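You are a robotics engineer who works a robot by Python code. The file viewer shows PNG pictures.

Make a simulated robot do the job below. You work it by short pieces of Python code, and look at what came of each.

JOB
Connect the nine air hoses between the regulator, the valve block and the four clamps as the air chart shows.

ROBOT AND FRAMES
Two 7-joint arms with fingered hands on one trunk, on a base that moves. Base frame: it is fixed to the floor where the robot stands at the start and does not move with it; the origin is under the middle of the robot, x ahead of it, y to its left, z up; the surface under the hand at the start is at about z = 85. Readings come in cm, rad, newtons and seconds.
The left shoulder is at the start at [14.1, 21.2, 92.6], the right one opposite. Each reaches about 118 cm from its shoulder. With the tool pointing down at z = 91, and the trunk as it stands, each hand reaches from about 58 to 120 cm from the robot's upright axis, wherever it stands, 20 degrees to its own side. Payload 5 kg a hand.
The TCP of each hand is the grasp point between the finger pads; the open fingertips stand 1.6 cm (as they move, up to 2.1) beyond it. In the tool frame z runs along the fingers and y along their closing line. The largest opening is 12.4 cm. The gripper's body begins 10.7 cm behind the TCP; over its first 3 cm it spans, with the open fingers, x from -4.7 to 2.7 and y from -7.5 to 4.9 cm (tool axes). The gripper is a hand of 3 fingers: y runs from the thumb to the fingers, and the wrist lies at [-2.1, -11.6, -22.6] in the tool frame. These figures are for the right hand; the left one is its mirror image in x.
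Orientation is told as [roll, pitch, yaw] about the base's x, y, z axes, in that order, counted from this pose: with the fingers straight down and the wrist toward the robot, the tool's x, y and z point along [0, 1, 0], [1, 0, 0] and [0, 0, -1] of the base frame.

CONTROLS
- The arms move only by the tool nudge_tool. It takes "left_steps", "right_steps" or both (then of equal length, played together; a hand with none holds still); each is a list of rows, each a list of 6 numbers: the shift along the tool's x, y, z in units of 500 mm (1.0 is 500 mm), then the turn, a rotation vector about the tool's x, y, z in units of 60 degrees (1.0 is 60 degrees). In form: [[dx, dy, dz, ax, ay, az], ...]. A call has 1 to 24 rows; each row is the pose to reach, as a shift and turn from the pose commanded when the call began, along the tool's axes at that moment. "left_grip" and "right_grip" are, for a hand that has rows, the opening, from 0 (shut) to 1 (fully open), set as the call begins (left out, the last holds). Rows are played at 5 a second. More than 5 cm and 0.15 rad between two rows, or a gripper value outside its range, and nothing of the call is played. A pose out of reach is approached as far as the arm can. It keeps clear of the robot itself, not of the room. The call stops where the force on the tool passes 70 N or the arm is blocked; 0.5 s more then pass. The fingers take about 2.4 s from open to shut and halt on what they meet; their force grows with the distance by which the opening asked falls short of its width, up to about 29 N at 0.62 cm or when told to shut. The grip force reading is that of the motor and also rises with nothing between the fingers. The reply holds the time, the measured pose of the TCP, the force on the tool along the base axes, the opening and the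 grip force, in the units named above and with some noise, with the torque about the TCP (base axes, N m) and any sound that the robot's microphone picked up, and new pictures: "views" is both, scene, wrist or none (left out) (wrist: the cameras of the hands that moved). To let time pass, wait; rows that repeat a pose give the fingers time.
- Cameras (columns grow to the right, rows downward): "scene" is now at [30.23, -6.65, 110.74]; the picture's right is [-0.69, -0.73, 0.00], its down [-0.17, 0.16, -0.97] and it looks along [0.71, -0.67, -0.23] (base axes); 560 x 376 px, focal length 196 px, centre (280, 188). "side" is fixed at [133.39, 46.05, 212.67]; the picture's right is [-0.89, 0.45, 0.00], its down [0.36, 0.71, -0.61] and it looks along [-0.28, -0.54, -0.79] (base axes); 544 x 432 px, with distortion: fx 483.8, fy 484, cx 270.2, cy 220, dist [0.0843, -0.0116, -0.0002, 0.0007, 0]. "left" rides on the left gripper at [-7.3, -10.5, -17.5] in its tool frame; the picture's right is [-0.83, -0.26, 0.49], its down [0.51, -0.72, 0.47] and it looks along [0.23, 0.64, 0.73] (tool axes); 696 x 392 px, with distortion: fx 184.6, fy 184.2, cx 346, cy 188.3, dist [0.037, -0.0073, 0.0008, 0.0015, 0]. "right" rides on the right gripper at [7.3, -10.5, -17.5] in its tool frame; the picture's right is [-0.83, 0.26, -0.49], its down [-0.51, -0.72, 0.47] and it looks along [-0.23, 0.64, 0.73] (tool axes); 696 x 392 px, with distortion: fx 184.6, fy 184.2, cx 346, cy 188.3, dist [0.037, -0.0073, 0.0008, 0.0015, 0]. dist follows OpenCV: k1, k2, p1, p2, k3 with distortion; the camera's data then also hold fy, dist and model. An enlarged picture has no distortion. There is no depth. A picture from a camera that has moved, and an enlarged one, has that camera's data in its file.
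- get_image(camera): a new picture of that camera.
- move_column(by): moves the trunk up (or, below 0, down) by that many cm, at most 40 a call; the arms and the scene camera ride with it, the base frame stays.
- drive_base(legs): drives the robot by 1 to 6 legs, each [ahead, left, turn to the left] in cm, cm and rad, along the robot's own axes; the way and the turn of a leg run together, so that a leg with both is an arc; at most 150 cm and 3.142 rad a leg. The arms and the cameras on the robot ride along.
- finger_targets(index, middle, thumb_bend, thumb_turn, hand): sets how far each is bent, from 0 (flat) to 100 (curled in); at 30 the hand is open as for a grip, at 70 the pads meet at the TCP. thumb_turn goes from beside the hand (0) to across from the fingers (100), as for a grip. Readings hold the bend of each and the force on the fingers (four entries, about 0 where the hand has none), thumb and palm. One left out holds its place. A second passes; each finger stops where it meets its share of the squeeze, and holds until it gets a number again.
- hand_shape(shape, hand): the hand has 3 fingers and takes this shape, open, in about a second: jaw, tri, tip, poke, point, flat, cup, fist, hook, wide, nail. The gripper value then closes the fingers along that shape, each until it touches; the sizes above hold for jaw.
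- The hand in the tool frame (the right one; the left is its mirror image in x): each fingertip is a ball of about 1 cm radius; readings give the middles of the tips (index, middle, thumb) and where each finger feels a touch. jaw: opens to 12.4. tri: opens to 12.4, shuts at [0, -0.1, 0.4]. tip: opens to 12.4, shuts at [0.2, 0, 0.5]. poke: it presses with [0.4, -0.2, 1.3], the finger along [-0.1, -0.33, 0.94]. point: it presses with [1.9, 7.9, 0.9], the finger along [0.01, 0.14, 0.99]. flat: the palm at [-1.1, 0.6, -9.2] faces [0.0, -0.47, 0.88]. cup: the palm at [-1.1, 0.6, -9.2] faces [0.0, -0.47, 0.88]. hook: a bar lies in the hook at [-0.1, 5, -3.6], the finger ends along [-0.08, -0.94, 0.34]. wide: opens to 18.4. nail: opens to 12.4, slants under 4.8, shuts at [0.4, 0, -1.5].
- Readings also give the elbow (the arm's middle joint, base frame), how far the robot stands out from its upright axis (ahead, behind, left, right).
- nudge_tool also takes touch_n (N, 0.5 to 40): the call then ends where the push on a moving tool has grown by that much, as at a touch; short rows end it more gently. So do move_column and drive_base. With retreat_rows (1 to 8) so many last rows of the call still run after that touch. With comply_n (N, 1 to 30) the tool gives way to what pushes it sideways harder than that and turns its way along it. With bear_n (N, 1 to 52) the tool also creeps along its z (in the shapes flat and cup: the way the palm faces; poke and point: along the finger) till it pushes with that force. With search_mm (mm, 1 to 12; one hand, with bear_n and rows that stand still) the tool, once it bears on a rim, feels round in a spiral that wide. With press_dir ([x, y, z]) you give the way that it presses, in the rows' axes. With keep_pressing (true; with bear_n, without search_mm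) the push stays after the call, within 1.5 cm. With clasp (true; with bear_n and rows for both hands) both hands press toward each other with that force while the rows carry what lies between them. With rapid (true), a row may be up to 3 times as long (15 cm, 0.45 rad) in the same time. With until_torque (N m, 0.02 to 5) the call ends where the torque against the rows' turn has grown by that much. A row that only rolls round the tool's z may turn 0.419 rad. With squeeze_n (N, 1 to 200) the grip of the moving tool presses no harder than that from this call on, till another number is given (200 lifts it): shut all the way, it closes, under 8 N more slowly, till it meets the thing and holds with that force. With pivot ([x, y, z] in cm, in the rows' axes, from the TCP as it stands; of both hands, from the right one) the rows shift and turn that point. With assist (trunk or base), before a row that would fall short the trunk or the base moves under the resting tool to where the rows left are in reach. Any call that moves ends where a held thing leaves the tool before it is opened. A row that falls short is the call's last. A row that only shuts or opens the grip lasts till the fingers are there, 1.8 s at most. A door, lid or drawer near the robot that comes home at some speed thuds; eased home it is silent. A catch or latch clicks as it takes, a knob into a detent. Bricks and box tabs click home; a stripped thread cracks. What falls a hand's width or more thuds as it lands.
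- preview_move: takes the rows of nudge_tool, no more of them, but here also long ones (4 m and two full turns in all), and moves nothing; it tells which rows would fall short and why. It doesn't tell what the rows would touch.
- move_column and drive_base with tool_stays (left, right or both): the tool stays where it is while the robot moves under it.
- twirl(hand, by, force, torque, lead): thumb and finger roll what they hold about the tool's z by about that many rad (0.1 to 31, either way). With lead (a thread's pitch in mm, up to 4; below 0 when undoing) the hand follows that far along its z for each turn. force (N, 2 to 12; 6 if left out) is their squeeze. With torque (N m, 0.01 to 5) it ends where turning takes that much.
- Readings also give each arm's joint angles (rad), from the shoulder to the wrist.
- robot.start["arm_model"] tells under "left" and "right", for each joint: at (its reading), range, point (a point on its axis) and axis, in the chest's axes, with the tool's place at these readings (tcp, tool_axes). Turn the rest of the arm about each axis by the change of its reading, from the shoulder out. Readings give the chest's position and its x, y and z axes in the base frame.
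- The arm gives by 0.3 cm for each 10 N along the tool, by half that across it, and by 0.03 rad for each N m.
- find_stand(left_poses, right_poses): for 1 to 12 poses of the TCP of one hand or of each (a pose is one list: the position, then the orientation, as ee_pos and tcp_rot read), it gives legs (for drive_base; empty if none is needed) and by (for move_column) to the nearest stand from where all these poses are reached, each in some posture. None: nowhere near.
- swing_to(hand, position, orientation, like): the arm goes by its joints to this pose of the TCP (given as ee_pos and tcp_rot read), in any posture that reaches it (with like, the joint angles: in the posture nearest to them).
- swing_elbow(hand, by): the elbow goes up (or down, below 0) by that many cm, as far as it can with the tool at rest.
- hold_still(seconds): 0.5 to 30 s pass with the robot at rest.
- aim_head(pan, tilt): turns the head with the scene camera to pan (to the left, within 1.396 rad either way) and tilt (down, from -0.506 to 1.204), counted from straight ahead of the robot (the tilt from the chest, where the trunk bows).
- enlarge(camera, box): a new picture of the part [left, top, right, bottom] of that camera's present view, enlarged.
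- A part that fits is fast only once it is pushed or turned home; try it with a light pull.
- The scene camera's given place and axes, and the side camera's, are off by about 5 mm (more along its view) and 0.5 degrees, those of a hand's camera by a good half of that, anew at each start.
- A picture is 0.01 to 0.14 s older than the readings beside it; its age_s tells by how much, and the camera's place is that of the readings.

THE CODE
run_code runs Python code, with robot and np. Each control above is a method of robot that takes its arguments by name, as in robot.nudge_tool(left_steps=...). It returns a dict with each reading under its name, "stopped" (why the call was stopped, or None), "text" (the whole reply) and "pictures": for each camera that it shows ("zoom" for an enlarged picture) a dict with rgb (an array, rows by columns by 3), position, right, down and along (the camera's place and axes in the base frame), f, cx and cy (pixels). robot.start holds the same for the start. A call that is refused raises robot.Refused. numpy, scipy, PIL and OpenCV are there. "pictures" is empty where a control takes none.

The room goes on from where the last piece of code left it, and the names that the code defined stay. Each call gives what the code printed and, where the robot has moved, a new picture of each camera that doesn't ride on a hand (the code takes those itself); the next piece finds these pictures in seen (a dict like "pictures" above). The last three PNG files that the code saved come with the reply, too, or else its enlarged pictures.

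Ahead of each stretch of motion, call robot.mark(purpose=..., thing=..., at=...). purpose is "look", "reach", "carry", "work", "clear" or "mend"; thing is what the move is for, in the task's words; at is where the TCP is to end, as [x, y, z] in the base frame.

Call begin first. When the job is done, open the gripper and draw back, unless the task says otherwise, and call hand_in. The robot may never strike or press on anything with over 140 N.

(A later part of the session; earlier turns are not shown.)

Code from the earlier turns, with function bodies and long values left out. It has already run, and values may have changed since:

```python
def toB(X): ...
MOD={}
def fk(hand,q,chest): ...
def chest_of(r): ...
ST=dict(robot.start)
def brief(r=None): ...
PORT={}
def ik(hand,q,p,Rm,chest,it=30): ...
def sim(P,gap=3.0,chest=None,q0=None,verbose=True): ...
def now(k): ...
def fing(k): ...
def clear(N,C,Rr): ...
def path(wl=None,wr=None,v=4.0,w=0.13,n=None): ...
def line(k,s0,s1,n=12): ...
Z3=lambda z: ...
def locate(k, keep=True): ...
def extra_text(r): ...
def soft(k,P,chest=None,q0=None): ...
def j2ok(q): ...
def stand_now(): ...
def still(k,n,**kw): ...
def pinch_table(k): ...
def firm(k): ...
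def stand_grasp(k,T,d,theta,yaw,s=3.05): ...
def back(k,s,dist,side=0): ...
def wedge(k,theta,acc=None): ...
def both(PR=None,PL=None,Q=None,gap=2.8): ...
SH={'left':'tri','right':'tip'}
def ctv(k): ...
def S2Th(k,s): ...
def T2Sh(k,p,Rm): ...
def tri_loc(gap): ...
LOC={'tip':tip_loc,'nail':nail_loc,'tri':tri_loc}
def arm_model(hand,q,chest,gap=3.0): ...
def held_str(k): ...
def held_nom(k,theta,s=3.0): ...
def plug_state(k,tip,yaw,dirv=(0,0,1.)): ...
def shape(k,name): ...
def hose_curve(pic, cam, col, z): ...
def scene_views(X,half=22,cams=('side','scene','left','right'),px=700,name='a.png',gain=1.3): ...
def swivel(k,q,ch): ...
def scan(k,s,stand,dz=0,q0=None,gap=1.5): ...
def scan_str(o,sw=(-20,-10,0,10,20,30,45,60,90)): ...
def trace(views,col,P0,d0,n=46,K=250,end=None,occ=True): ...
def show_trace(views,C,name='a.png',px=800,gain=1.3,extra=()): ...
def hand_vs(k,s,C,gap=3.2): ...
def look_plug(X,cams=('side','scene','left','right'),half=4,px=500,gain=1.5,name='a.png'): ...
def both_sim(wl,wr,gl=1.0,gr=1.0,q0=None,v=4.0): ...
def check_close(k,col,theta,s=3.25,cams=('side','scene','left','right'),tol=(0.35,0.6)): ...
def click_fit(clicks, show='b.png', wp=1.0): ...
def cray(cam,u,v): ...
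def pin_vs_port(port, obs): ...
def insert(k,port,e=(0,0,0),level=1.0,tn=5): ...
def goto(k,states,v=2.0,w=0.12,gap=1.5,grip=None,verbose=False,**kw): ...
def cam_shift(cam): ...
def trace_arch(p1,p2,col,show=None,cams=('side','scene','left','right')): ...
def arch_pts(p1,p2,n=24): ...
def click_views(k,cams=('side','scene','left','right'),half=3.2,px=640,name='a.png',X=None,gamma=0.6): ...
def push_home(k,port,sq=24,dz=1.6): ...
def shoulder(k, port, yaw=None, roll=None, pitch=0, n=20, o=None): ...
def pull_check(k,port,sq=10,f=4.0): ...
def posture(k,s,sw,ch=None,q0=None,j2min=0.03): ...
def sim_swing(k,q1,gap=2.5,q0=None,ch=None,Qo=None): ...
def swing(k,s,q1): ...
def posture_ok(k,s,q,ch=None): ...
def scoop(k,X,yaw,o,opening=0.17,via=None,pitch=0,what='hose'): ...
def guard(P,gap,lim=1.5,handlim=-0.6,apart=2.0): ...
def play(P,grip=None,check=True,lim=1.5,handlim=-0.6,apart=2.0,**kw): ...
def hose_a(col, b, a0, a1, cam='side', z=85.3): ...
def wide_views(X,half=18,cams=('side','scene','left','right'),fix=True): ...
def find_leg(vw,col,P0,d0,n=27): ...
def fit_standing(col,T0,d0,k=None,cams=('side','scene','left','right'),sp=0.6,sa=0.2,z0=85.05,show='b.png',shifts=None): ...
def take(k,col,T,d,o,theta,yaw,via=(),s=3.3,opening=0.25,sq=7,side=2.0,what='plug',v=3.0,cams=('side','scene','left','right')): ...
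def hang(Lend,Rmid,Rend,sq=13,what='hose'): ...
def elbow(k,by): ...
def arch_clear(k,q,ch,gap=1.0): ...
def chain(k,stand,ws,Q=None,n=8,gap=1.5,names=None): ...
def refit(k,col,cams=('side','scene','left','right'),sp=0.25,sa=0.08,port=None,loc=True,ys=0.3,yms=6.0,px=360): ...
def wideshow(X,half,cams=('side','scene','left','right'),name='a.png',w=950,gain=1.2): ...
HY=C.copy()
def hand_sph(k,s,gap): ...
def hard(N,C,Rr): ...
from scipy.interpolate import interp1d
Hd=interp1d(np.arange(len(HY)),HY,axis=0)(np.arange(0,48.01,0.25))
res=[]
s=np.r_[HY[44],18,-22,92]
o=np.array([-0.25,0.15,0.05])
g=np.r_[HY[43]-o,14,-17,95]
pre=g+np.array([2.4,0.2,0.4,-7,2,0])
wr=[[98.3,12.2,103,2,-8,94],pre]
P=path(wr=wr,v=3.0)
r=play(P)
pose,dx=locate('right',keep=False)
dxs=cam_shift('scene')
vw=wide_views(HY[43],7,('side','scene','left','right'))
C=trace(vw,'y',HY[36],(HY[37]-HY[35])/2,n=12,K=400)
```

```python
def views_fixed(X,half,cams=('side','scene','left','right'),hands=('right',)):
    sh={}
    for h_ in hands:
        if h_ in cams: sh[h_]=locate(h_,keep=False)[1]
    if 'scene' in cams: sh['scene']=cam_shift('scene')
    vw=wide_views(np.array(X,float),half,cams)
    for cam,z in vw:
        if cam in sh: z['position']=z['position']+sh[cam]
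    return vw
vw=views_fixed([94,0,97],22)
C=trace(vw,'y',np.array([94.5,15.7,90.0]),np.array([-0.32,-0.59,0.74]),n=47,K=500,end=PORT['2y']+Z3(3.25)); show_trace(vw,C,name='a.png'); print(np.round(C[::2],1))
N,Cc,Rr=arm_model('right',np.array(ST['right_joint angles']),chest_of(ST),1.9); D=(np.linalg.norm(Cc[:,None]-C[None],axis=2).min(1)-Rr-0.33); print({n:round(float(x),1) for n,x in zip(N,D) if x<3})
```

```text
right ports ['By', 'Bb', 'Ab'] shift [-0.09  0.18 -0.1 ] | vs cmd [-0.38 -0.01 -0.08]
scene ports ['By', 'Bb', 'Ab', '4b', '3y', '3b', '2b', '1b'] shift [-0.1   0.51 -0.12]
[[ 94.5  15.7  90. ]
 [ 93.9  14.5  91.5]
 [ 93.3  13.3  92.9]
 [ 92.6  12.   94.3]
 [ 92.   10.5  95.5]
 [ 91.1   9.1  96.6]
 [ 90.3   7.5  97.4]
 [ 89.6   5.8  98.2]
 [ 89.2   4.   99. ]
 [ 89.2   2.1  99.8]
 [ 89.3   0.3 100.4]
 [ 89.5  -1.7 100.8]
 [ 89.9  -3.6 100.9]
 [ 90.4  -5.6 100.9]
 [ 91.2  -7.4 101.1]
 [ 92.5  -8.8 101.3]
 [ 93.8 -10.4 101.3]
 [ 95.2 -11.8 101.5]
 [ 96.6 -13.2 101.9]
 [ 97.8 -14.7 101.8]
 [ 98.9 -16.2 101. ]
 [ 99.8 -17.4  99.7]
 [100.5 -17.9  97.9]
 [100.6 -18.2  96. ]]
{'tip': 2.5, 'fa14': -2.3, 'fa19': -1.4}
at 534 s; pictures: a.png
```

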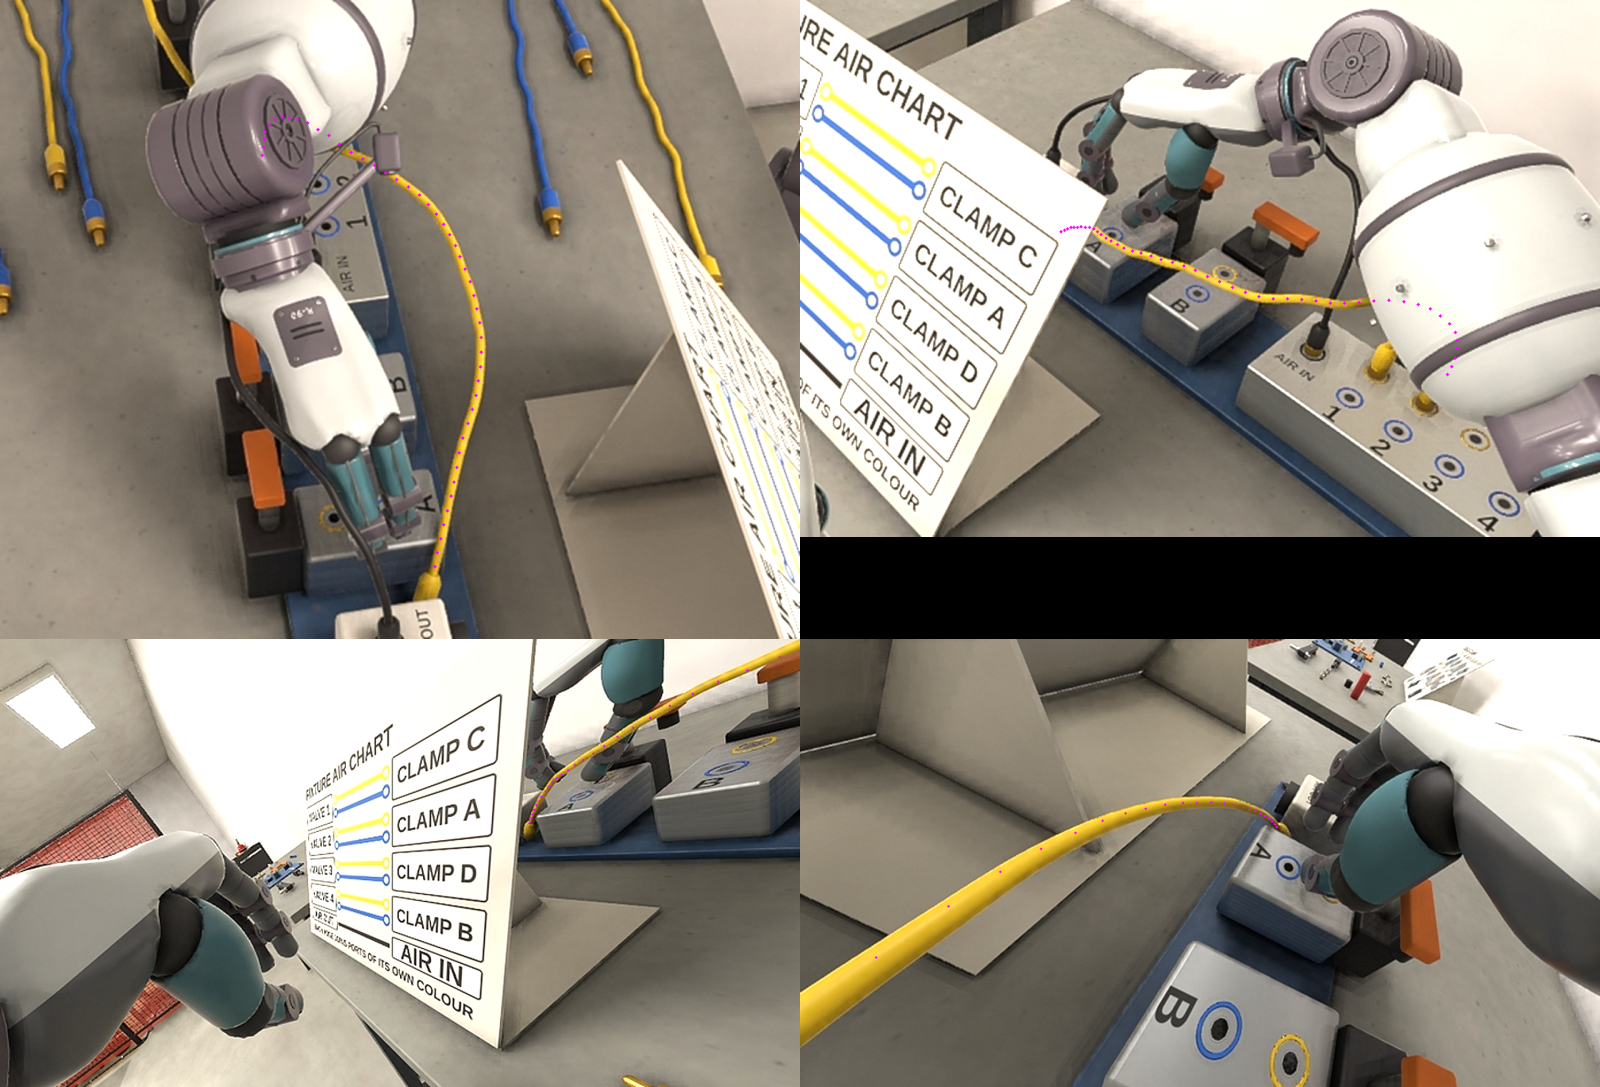

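```python
robot.mark(purpose='mend',thing='yellow hose above its loose plug',at=ST['right_ee_pos'])
elbow('right',19); fing('right'); brief()
vw=views_fixed([94,0,97],22)
C=trace(vw,'y',PORT['2y']+Z3(3.25),np.array([0,0,1.]),n=48,K=500); show_trace(vw,C,name='a.png'); print(np.round(C[::2],1))
N,Cc,Rr=arm_model('right',np.array(ST['right_joint angles']),chest_of(ST),1.9); D=(np.linalg.norm(Cc[:,None]-C[None],axis=2).min(1)-Rr-0.33); print({n:round(float(x),1) for n,x in zip(N,D) if x<3})
```

```text
elbow  [ 1.42  0.81 -1.38  1.38  1.82 -0.58 -0.5 ] [ 95.45 -46.77 120.52] sw 85
right S [ 98.3   12.72  93.67   7.22 -15.07  94.64] gap 1.88 grip 0.1 tips [1.16, 1.93, 0.4] [0.04, -2.02, 0.26] ff 0.0 0.1 touch None F [-0.4, -0.2, -0.5]
t 535.8 stopped None base [17.84, -47.73, 0.577] chest [19.17, -46.32, 134.71] bow 15.3
  left tcpB [ 54.86   5.05 100.21] F [0.0, 0.1, 0.3] gap 2.16 grip 0.1 elbowB [ 8.42 -5.27 90.87] q [ 0.41  0.45 -0.85  2.49 -0.73 -1.74  0.99]
  right tcpB [98.38 12.36 94.  ] F [-0.4, -0.2, -0.5] gap 1.88 grip 0.1 elbowB [ 95.45 -46.77 120.52] q [ 1.42  0.81 -1.38  1.38  1.82 -0.58 -0.5 ]
right ports ['By', 'Bb', 'Ab'] shift [-0.13  0.25 -0.1 ] | vs cmd [-0.3   0.13  0.04]
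scene ports ['Dy', 'Db', 'Cb', 'By', 'Bb', 'Ab', '4y', '4b', '3y', '3b', '2b', '1b'] shift [-0.11  0.51 -0.11]
[[100.5 -18.   94.4]
 [100.4 -17.7  96.4]
 [100.  -17.3  98.3]
 [ 99.5 -16.5 100. ]
 [ 98.7 -15.4 101.5]
 [ 97.8 -14.  102.6]
 [ 96.4 -12.6 103.1]
 [ 95.1 -11.1 103.1]
 [ 94.2  -9.3 103.3]
 [ 93.1  -7.7 102.9]
 [ 92.5  -5.9 102.5]
 [ 92.1  -3.9 102.3]
 [ 92.   -2.  101.9]
 [ 91.7  -0.1 101.3]
 [ 91.5   1.7 100.5]
 [ 91.3   3.5  99.5]
 [ 91.4   5.3  98.7]
 [ 91.7   7.   97.7]
 [ 92.2   8.7  96.8]
 [ 92.7  10.3  95.6]
 [ 93.   11.7  94.3]
 [ 93.4  13.2  93. ]
 [ 94.   14.4  91.5]
 [ 94.6  15.7  90.1]
 [ 95.3  17.   88.8]]
{'tip': 2.6}
at 536 s; pictures: scene, side, a.png
```

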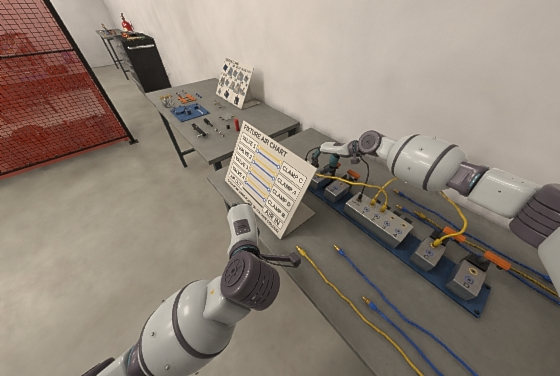

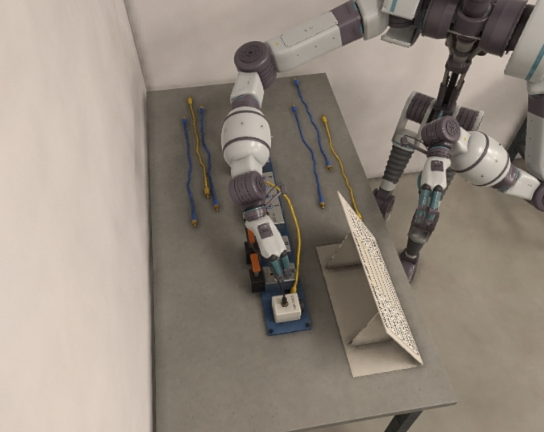

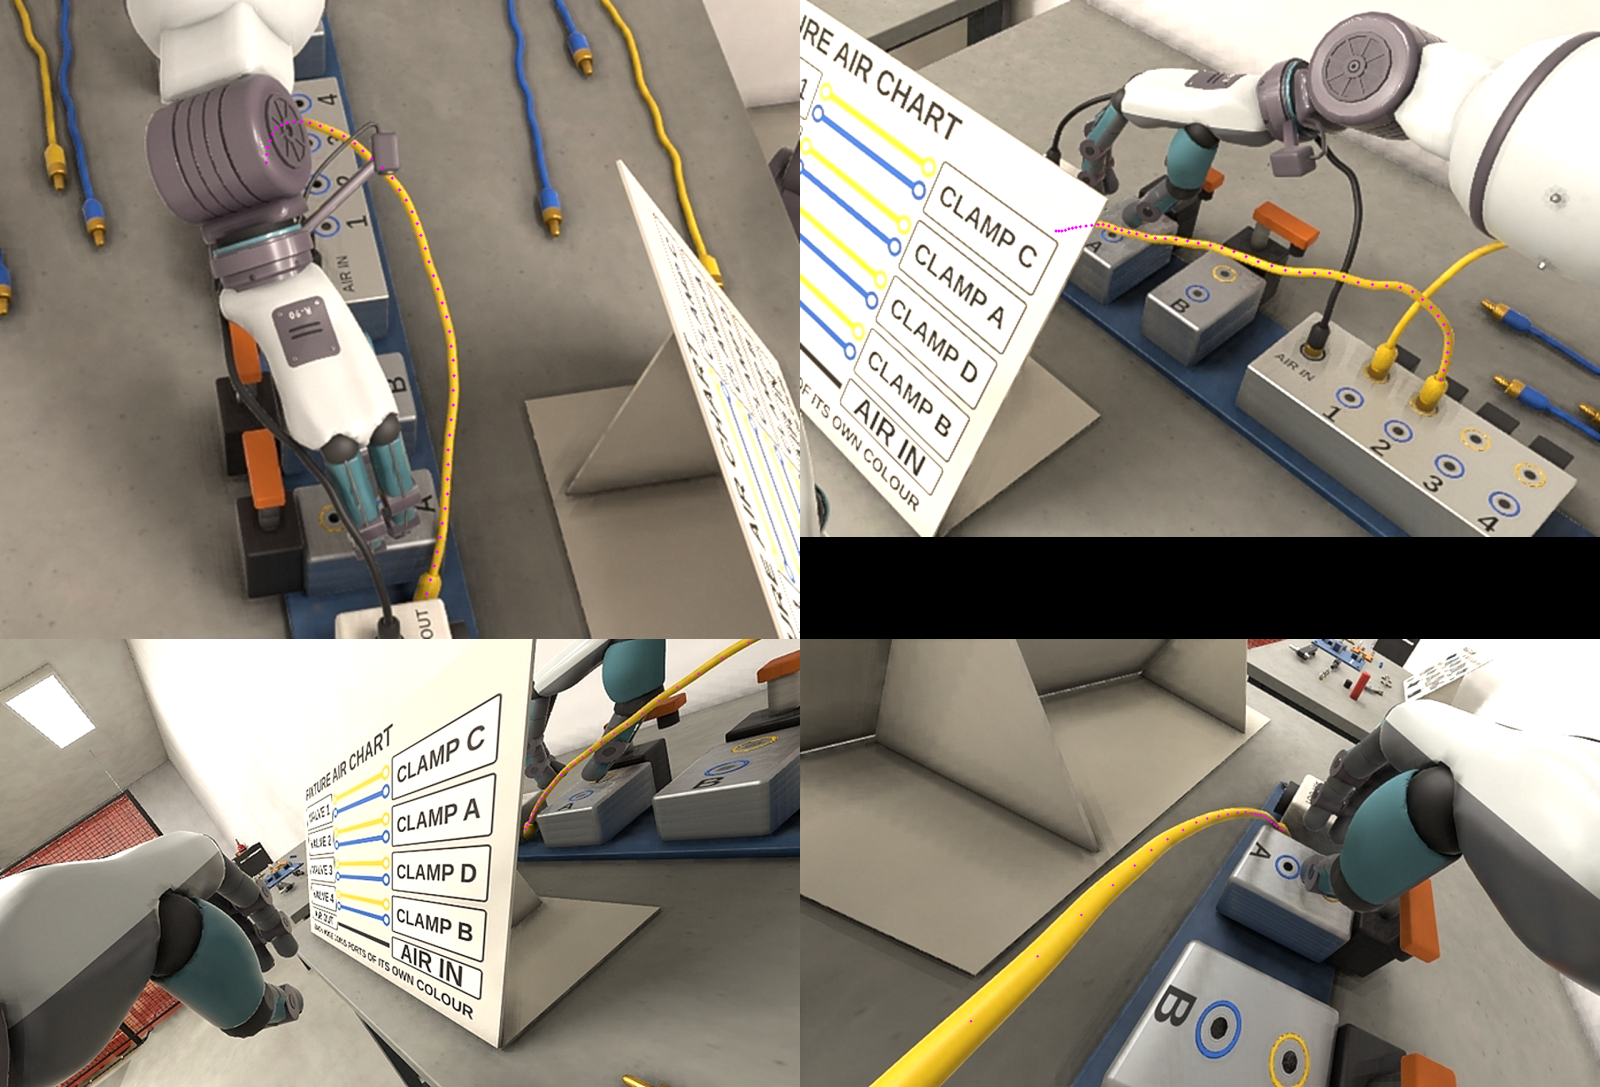

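```python
HY=C[:47].copy(); Hd=interp1d(np.arange(len(HY)),HY,axis=0)(np.arange(0,46.01,0.25)); fH=interp1d(np.arange(len(HY)),HY,axis=0)
res=[]; q0=np.array(ST['right_joint angles']); ch=chest_of(ST)
for dd in (3,3.5,4,4.5):
    X=fH(46-dd); t=fH(45-dd)-fH(47-dd); t/=np.linalg.norm(t)
    for yaw in range(90,151,10):
        for pitch in range(-30,11,5):
            for roll in range(-30,21,5):
                s=np.r_[X,roll,pitch,yaw]; N,Cc,Rr,Ax=hand_sph('right',s,1.3)
                ym=np.degrees(np.arcsin(Ax[:,1]@t)); ph=np.degrees(np.arctan2(Ax[:,0]@t,-Ax[:,2]@t))
                if abs(ym)>20 or abs(ph)>26: continue
                h,c=hard(N,Cc,Rr)
                if h[0]<0.1 or c[0]<4: continue
                m=np.array([n not in('tip','ttip','mtip','DIP','mDIP','tdist') for n in N])
                D=(np.linalg.norm(Cc[m][:,None]-Hd[None],axis=2).min(1)-Rr[m]-0.33); j=np.argmin(D)
                if D[j]<0: continue
                q=q0.copy()
                for p,Rm in line('right',now('right'),s,5): q,e=ik('right',q,p,Rm,ch)
                rng=MOD['right']['rng']
                res.append((dd,yaw,pitch,roll,round(ym),round(ph),h[0],c[0],round(float(D[j]),1),np.array(N)[m][j],round(e,1),round(np.minimum(q-rng[:,0],rng[:,1]-q).min(),2),np.round(q[4:],1),arch_clear('right',q,ch)))
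print(len(res))
for x in res[::max(1,len(res)//50)]: print(*x)
```

```text
172
3 130 0 -25 -17 16 0.2 8.3 0.6 thenar 0.0 0.98 [ 1.5 -0.6 -0.8] 
3 140 0 -20 -11 23 0.2 9.8 1.3 tIP 0.0 1.11 [ 1.7 -0.8 -1.2] IN-OUT:0.6 flange
3 140 5 -20 -14 24 0.3 9.2 1.1 tIP 0.0 1.09 [ 1.7 -0.8 -1.1] 
3 140 10 -20 -18 25 0.5 8.5 1.0 tIP 0.0 1.04 [ 1.6 -0.9 -1. ] 
3 150 0 -20 -4 24 0.2 10.0 1.7 tIP 0.0 1.02 [ 1.8 -1.  -1.4] IN-OUT:-0.6 flange
3 150 5 -20 -7 24 0.3 9.4 1.5 tIP 0.0 1.06 [ 1.8 -1.  -1.4] IN-OUT:0.9 flange
3 150 10 -20 -11 25 0.5 8.8 1.4 tIP 0.0 1.05 [ 1.7 -1.  -1.3] 
3.5 130 -10 -25 -11 15 0.2 9.8 0.0 cam 0.0 0.97 [ 1.7 -0.5 -1. ] IN-OUT:0.5 wr1
3.5 130 -5 -25 -15 16 0.4 9.3 0.5 thenar 0.0 0.97 [ 1.6 -0.6 -0.9] 
3.5 130 0 -25 -19 17 0.5 8.3 0.6 thenar 0.0 0.96 [ 1.5 -0.6 -0.8] 
3.5 140 -5 -25 -8 18 0.4 9.7 0.7 cam 0.0 1.05 [ 1.8 -0.7 -1.3] IN-OUT:0.3 wr1
3.5 140 0 -25 -12 19 0.5 9.1 1.1 tIP 0.0 1.03 [ 1.7 -0.7 -1.2] 
3.5 140 5 -25 -15 20 0.7 8.5 1.0 tIP 0.0 1.02 [ 1.6 -0.8 -1.1] 
3.5 140 10 -25 -19 21 0.7 7.8 0.8 tIP 0.0 1.01 [ 1.5 -0.8 -1. ] 
3.5 150 -10 -25 2 20 0.2 10.7 1.8 tIP 0.0 0.88 [ 2.  -0.9 -1.6] 1y-Cy:-0.5 fa14, IN-OUT:-2.3 flange
3.5 150 -5 -25 -1 20 0.4 10.1 1.7 tIP 0.0 0.97 [ 1.9 -0.9 -1.5] 1y-Cy:1.2 fa19, IN-OUT:-1.1 flange
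3.5 150 0 -25 -5 20 0.5 9.5 1.5 tIP 0.0 1.06 [ 1.8 -0.9 -1.5] IN-OUT:0.2 flange
3.5 150 5 -25 -8 20 0.7 8.9 1.4 tIP 0.0 1.08 [ 1.7 -0.9 -1.4] 
3.5 150 10 -25 -12 21 0.7 8.3 1.2 tIP 0.0 1.06 [ 1.6 -0.9 -1.3] 
4 100 -20 0 -20 24 0.2 9.0 0.5 thenar 0.0 0.98 [ 1.7 -0.4 -0.4] 1y-Cy:0.7 fa14, IN-OUT:-0.8 wr1
4 110 -20 -10 -15 20 0.2 10.3 0.2 thenar 0.0 0.96 [ 1.7 -0.4 -0.6] 1y-Cy:0.9 fa14, IN-OUT:-0.6 wr1
4 110 -15 -5 -20 26 0.4 9.6 0.8 tIP 0.0 1.02 [ 1.7 -0.6 -0.7] 1y-Cy:1.3 fa14, IN-OUT:-0.5 flange
4 120 -15 -15 -14 21 0.4 10.7 0.8 thenar 0.0 0.99 [ 1.7 -0.5 -0.9] 1y-Cy:1.3 fa14, IN-OUT:0.1 wr1
4 120 -10 -15 -18 22 0.6 9.7 0.8 tIP 0.0 0.99 [ 1.6 -0.6 -0.8] IN-OUT:1.1 flange
4 130 -10 -25 -12 15 0.6 9.5 0.4 thenar 0.0 0.96 [ 1.6 -0.5 -1. ] IN-OUT:0.9 wr1
4 130 -5 -25 -16 16 0.7 8.9 0.5 thenar 0.0 0.95 [ 1.5 -0.6 -0.9] 
4 130 0 -20 -20 22 0.9 8.8 0.7 tIP 0.0 1.01 [ 1.6 -0.7 -0.9] 
4 140 -25 -20 5 23 0.1 12.2 1.5 cam 0.0 0.7 [ 2.2 -0.8 -1.6] 1y-Cy:-4.4 fa14, IN-OUT:-2.8 flange
4 140 -15 -20 -2 23 0.4 11.0 1.0 cam 0.0 0.87 [ 2.  -0.8 -1.4] 1y-Cy:-1.1 fa14, IN-OUT:-2.3 flange
4 140 -5 -20 -9 24 0.7 9.7 1.3 tIP 0.0 1.05 [ 1.8 -0.8 -1.3] IN-OUT:-0.1 flange
4 140 0 -20 -13 25 0.9 9.2 1.1 tIP 0.0 1.08 [ 1.7 -0.8 -1.2] IN-OUT:1.1 flange
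4 140 5 -20 -16 25 1.1 8.6 1.0 tIP 0.0 1.06 [ 1.6 -0.8 -1.1] 
4 150 -25 -30 12 17 0.1 12.3 1.5 imid 0.0 0.66 [ 2.2 -0.9 -1.8] 1y-Cy:-5.1 fa14, IN-OUT:-2.4 flange
4 150 -20 -25 8 21 0.2 11.9 1.6 imid 0.0 0.72 [ 2.1 -0.9 -1.7] 1y-Cy:-3.8 fa14, IN-OUT:-3.3 flange
4 150 -15 -25 5 21 0.4 11.1 1.8 imid 0.0 0.8 [ 2.1 -0.9 -1.7] 1y-Cy:-2.1 fa14, IN-OUT:-3.1 flange
4 150 -10 -25 1 20 0.6 10.4 1.7 tIP 0.0 0.88 [ 2.  -0.9 -1.6] 1y-Cy:-0.3 fa14, IN-OUT:-2.1 flange
4 150 -5 -25 -2 20 0.7 9.8 1.6 tIP 0.0 0.97 [ 1.9 -0.9 -1.5] 1y-Cy:1.5 fa19, IN-OUT:-0.9 flange
4 150 0 -25 -6 21 0.9 9.2 1.4 tIP 0.0 1.06 [ 1.8 -0.9 -1.5] IN-OUT:0.5 flange
4 150 5 -25 -9 21 1.1 8.6 1.3 tIP 0.0 1.07 [ 1.7 -0.9 -1.4] 
4.5 90 -25 10 -20 24 0.4 9.7 0.5 thenar 0.0 0.97 [ 1.8 -0.3 -0.4] 1y-Cy:-0.5 fa19, IN-OUT:-1.8 wr1
4.5 110 -25 -5 -13 23 0.4 12.2 0.7 cam 0.0 0.95 [ 1.9 -0.5 -0.9] 1y-Cy:-1.0 fa14, IN-OUT:-1.9 wr1
4.5 120 -20 -15 -13 19 0.6 10.9 0.5 cam 0.0 0.98 [ 1.8 -0.5 -1. ] 1y-Cy:0.1 fa14, IN-OUT:-0.9 wr1
4.5 120 -15 -10 -17 25 0.7 11.1 1.0 tIP 0.0 1.04 [ 1.8 -0.6 -0.9] 1y-Cy:0.9 fa14, IN-OUT:-0.9 flange
4.5 130 -25 -25 -3 14 0.4 10.9 0.2 cam 0.0 0.86 [ 2.  -0.5 -1.4] 1y-Cy:-1.3 fa19, IN-OUT:-2.5 wr1
4.5 130 -10 -20 -15 20 0.9 9.7 1.0 tIP 0.0 1.0 [ 1.7 -0.6 -1. ] IN-OUT:0.7 flange
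4.5 130 -5 -20 -19 21 1.1 9.2 0.9 tIP 0.0 1.0 [ 1.6 -0.7 -1. ] 
4.5 140 -30 -20 6 23 0.3 12.5 1.6 imid 0.0 0.63 [ 2.2 -0.9 -1.7] 1y-Cy:-5.2 fa14, IN-OUT:-2.5 flange
4.5 140 -25 -20 3 23 0.4 11.9 1.1 cam 0.0 0.7 [ 2.2 -0.8 -1.6] 1y-Cy:-4.2 fa14, IN-OUT:-3.2 flange
4.5 140 -10 -20 -8 24 0.9 10.0 1.4 tIP 0.0 0.96 [ 1.9 -0.8 -1.3] 1y-Cy:1.0 fa14, IN-OUT:-1.0 flange
4.5 140 0 -30 -16 15 1.2 8.3 0.7 thenar 0.0 0.95 [ 1.6 -0.6 -1.1] 
4.5 140 5 -30 -19 16 1.3 7.6 0.8 tIP 0.0 0.94 [ 1.5 -0.7 -1. ] 
4.5 150 -30 -25 12 22 0.3 12.9 1.3 imid 0.0 0.58 [ 2.3 -1.  -1.8] 1y-Cy:-6.6 fa14, IN-OUT:-1.6 flange
4.5 150 -20 -30 6 16 0.6 11.3 1.7 imid 0.0 0.73 [ 2.1 -0.8 -1.8] 1y-Cy:-3.7 fa14, IN-OUT:-3.1 flange
4.5 150 -15 -25 2 21 0.7 10.8 1.8 tIP 0.0 0.8 [ 2.1 -0.9 -1.7] 1y-Cy:-1.8 fa14, IN-OUT:-3.1 flange
4.5 150 -10 -25 -1 21 0.9 10.2 1.7 tIP 0.0 0.88 [ 2.  -0.9 -1.6] 1y-Cy:-0.1 fa14, IN-OUT:-1.9 flange
4.5 150 -5 -25 -5 21 1.1 9.5 1.5 tIP 0.0 0.97 [ 1.9 -0.9 -1.5] IN-OUT:-0.6 flange
4.5 150 5 -30 -12 17 1.3 8.2 1.2 tIP 0.0 1.0 [ 1.7 -0.8 -1.4] 
4.5 150 10 -25 -15 23 1.3 7.7 1.1 tIP 0.0 1.03 [ 1.6 -0.9 -1.3]
at 536 s; pictures: none, as the robot has not moved
```

```python
o=np.array([-0.3,0.13,0.04]); X=fH(46-3.3)
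g=np.r_[X-o,-22,2,140]
pre=g+np.array([1.7,1.4,1.9,4,0,-3])
wr=[[97.2,14,95.2,-6,-6,118],pre,g]
P=path(wr=wr,v=2.5); Q=sim(P,gap=1.9); soft('right',P)
for p,Rm in P['right']:
    N,Cc,Rr,Ax=hand_sph('right',T2Sh('right',p,Rm),1.9); Cc=Cc+o; D=(np.linalg.norm(Cc[:,None]-Hd[None],axis=2).min(1)-Rr-0.33); print(round(D.min(),1),N[np.argmin(D)],hard(N,Cc,Rr)[0],end='; ')
robot.mark(purpose='mend',thing='yellow hose above its loose plug',at=S2Th('right',g)[0].tolist())
r=play(P); print(extra_text(r)); fing('right')
vw=views_fixed(X,5)
show_trace(vw,HY[36:],name='a.png',extra=[X[None]])
```

```text
sim right N 11 | near 1.0 mtip blkA 10 | chart 9.5 palm1 10 | ikerr 0.00 lim 1.03 q [ 1.49  0.74 -1.43  1.44  1.67 -0.8  -1.16] elbow [ 94.93 -42.38 121.65]
 arms apart 28.8 wr1 ua2 6
  arches right -3.1 flange IN-OUT 0
2.4 tip (1.3, 'ttip', 'blkA'); 2.4 tip (1.8, 'ttip', 'blkA'); 2.4 tip (2.4, 'ttip', 'blkA'); 2.3 tip (2.8, 'ttip', 'blkA'); 2.1 tip (2.9, 'ttip', 'blkA'); 1.8 tip (2.9, 'ttip', 'blkA'); 1.4 tip (2.6, 'tip', 'blkA'); 1.1 tip (2.2, 'tip', 'blkA'); 0.5 tip (1.4, 'tip', 'blkA'); 0.5 tip (0.8, 'ttip', 'blkA'); 0.6 mtip (0.5, 'ttip', 'blkA'); stops so far: 1
right S [ 93.89  13.78  92.33 -21.66   2.06 139.84] gap 1.88 grip 0.0 tips [1.16, 1.93, 0.4] [0.04, -2.02, 0.26] ff 0.1 0.1 touch None F [-0.1, 0.5, -0.4]
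right ports ['By', 'Bb', 'Ay'] shift [-0.1   0.17 -0.07] | vs cmd [-0.22  0.14 -0.2 ]
scene ports ['Dy', 'Db', 'Cb', 'By', 'Bb', 'Ay', 'Ab', '4y', '4b', '3y', '3b', '2b', '1b'] shift [-0.11  0.5  -0.1 ]
at 538 s; pictures: scene, side, a.png
```

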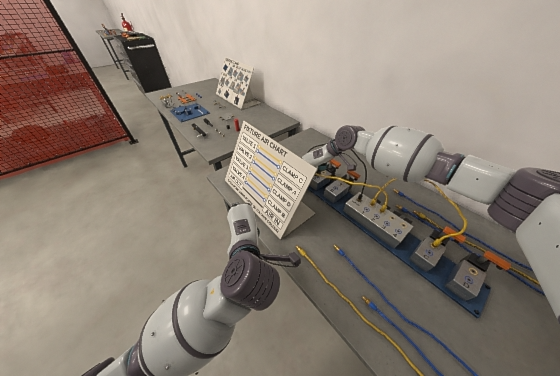

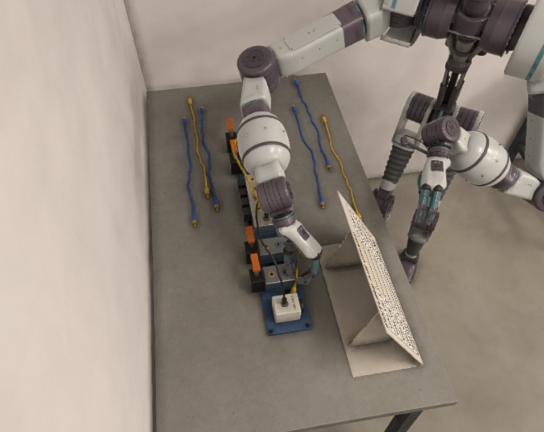

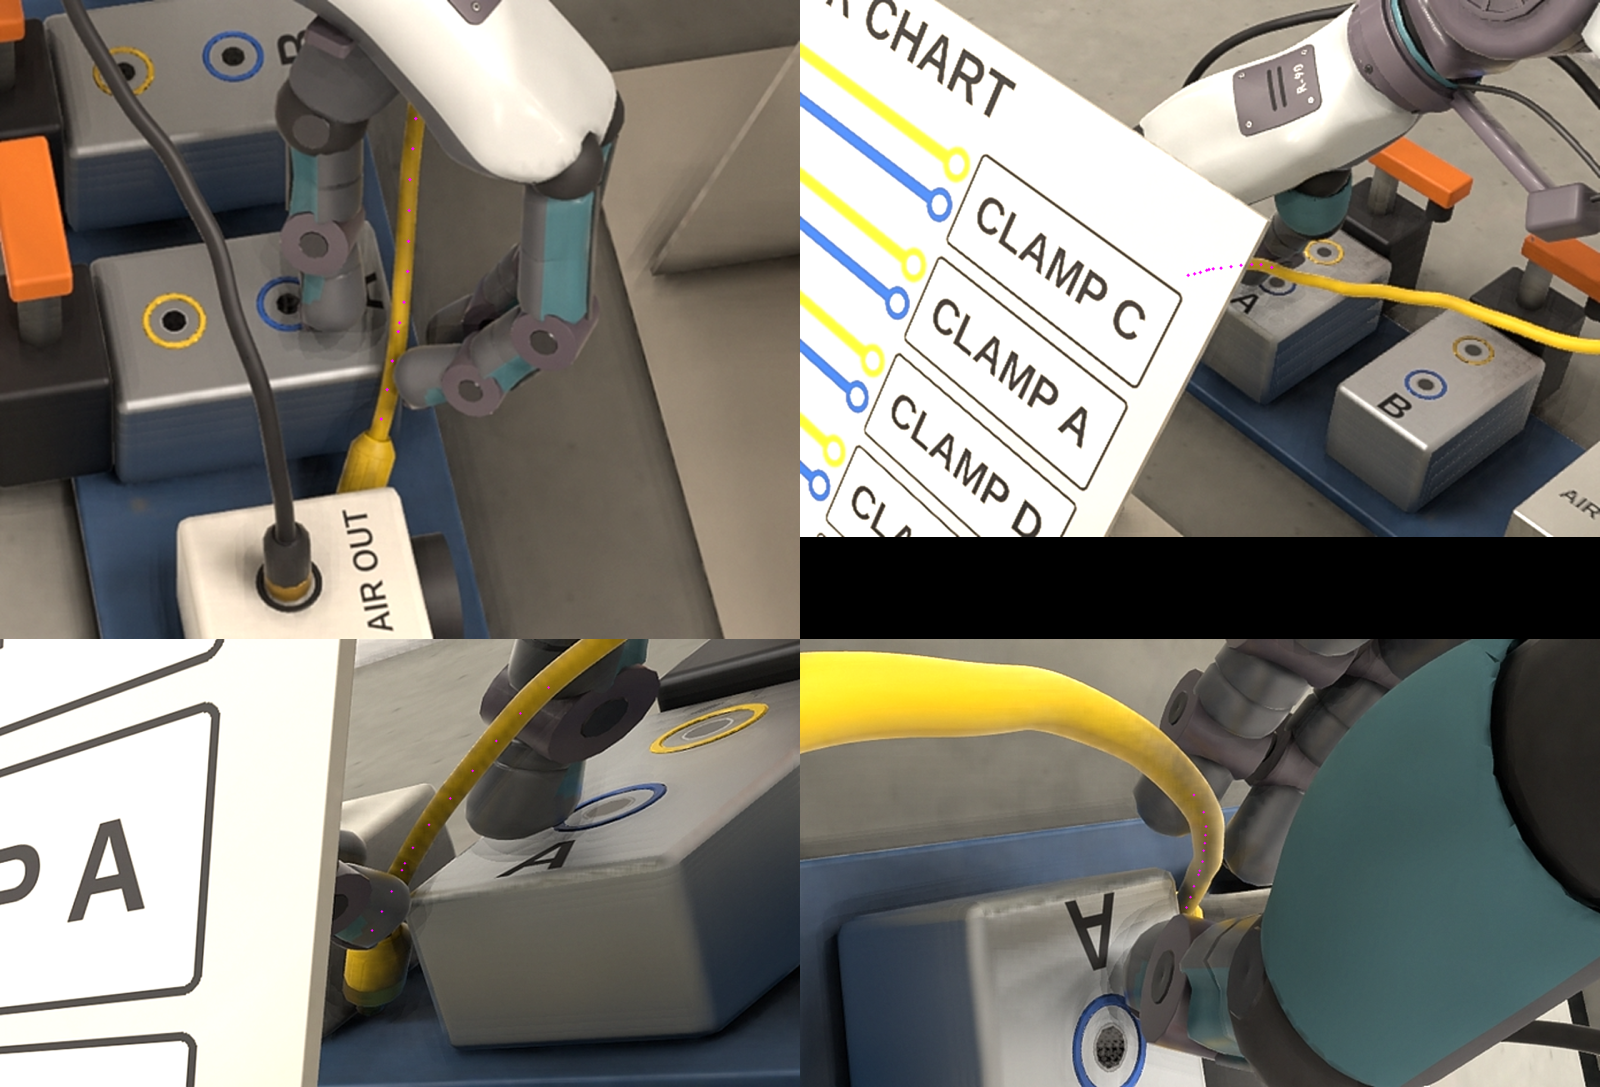

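```python
r=still('right',3,right_grip=0.0,squeeze_n=4); fing('right'); print(ST['right_finger forces'],ST['right_fingertips'])
vw=views_fixed(X,3.5)
show_trace(vw,HY[36:],name='a.png')
```

```text
> stops so far: 1
right S [ 93.8   13.6   92.41 -21.6    2.06 139.84] gap 0.0 grip 4.4 tips [1.25, 0.44, 0.59] [-0.11, -0.8, 0.43] ff 1.6 0.0 touch [[1.22, 0.11, 1.32], None, None] F [-0.38, -0.1, 0.61]
[1.6, 0.0, 0.1, 0.1, 0.0, 0.0] [[1.25, 0.44, 0.59], [-1.32, 0.16, 0.39], [-0.11, -0.8, 0.43]]
right ports ['By', 'Bb', 'Ay', 'Ab'] shift [-0.04  0.2  -0.08] | vs cmd [-0.24  0.06 -0.16]
scene ports ['Dy', 'Db', 'Cb', 'By', 'Bb', 'Ay', '4y', '4b', '3y', '3b', '2b', '1b'] shift [-0.11  0.52 -0.11]
at 540 s; pictures: scene, side, a.png
```

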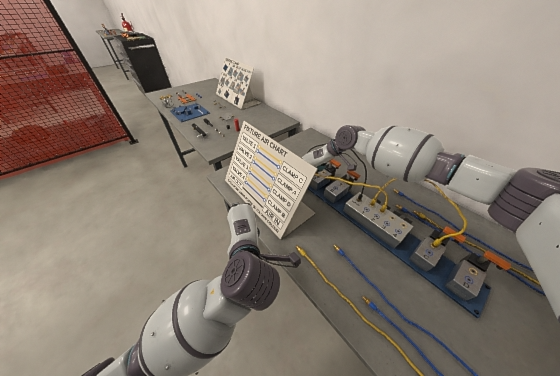

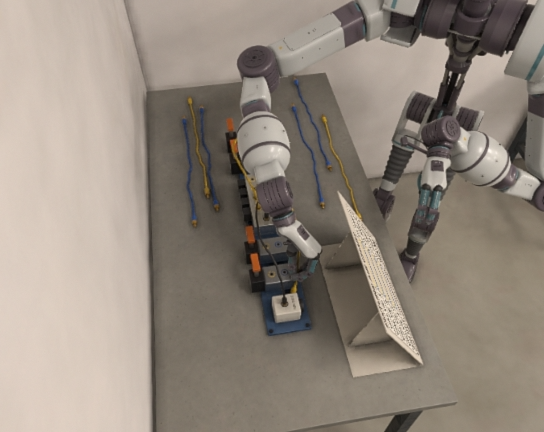

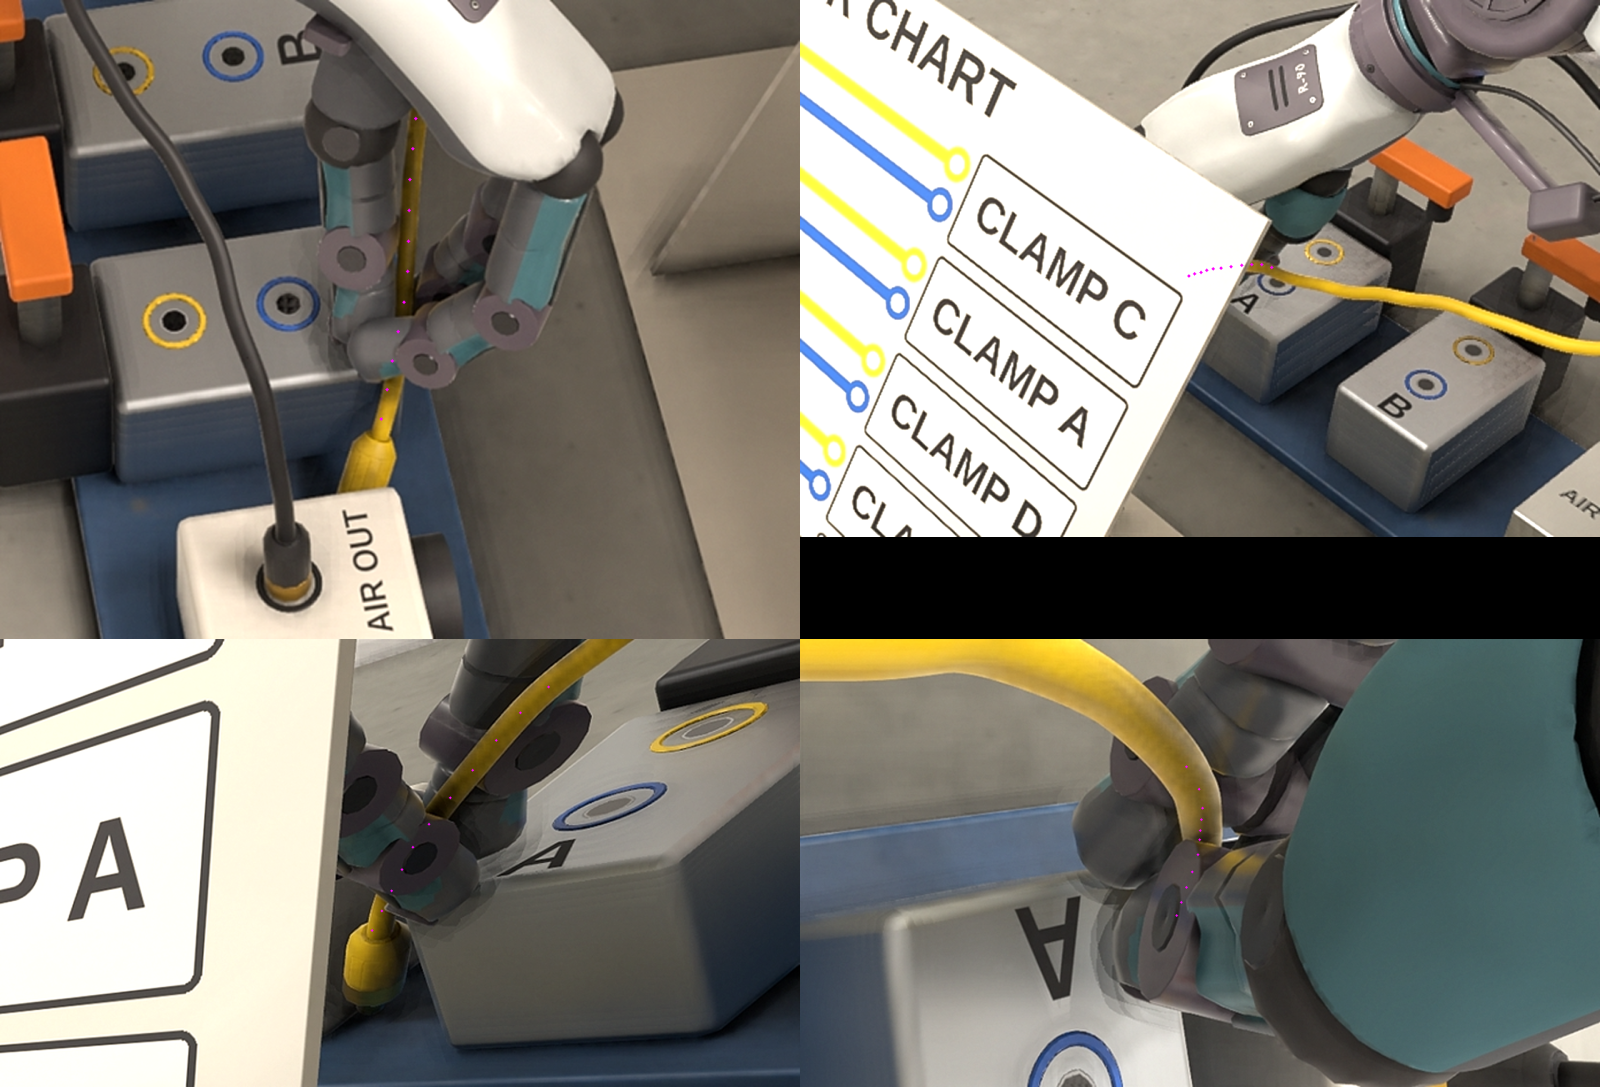

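```python
wr=[[95.1,15.7,94.1,2,0,140],[95.5,16,97,11,0,140],[96.2,14.5,101.5,14,0,140]]
P=path(wr=wr,v=1.6,w=0.11); Q=sim(P,gap=0.5); soft('right',P)
robot.mark(purpose='mend',thing='yellow hose plug back to clamp A',at=S2Th('right',np.array(wr[-1],float))[0].tolist())
r=play(P); print(extra_text(r)); fing('right'); print(ST['right_finger forces'],ST['right_fingertips'])
vw=views_fixed([96.5,14,97],8)
show_trace(vw,np.array([PORT['Ay']]),name='a.png')
```

```text
sim right N 11 | near 0.9 mtip blkA 0 | chart 9.7 palm1 0 | ikerr 0.00 lim 0.48 q [ 1.66  0.41 -1.4   0.72  2.07 -1.53 -1.22] elbow [ 90.1  -26.63 126.61]
 arms apart 24.0 wr1 ua2 7
  arches right -1.7 palm3 IN-OUT 4
stops so far: 1
right S [ 96.23  14.47 101.42  14.09  -0.06 140.25] gap 0.0 grip 3.7 tips [1.25, 0.44, 0.59] [-0.03, -0.88, 0.42] ff 0.0 0.0 touch None F [0.6, 0.0, -0.5]
[0.0, 0.1, 0.0, 0.0, 0.0, 0.1] [[1.25, 0.44, 0.59], [-1.22, 0.08, 0.48], [-0.03, -0.88, 0.42]]
right ports ['By', 'Bb', 'Ay', 'Ab', '1b'] shift [-0.08  0.17 -0.07] | vs cmd [-0.27  0.03  0.04]
scene ports ['Dy', 'Db', 'Cb', 'By', 'Bb', 'Ay', 'Ab', '4y', '4b', '3y', '3b', '2b', '1b'] shift [-0.11  0.51 -0.1 ]
at 543 s; pictures: scene, side, a.png
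```

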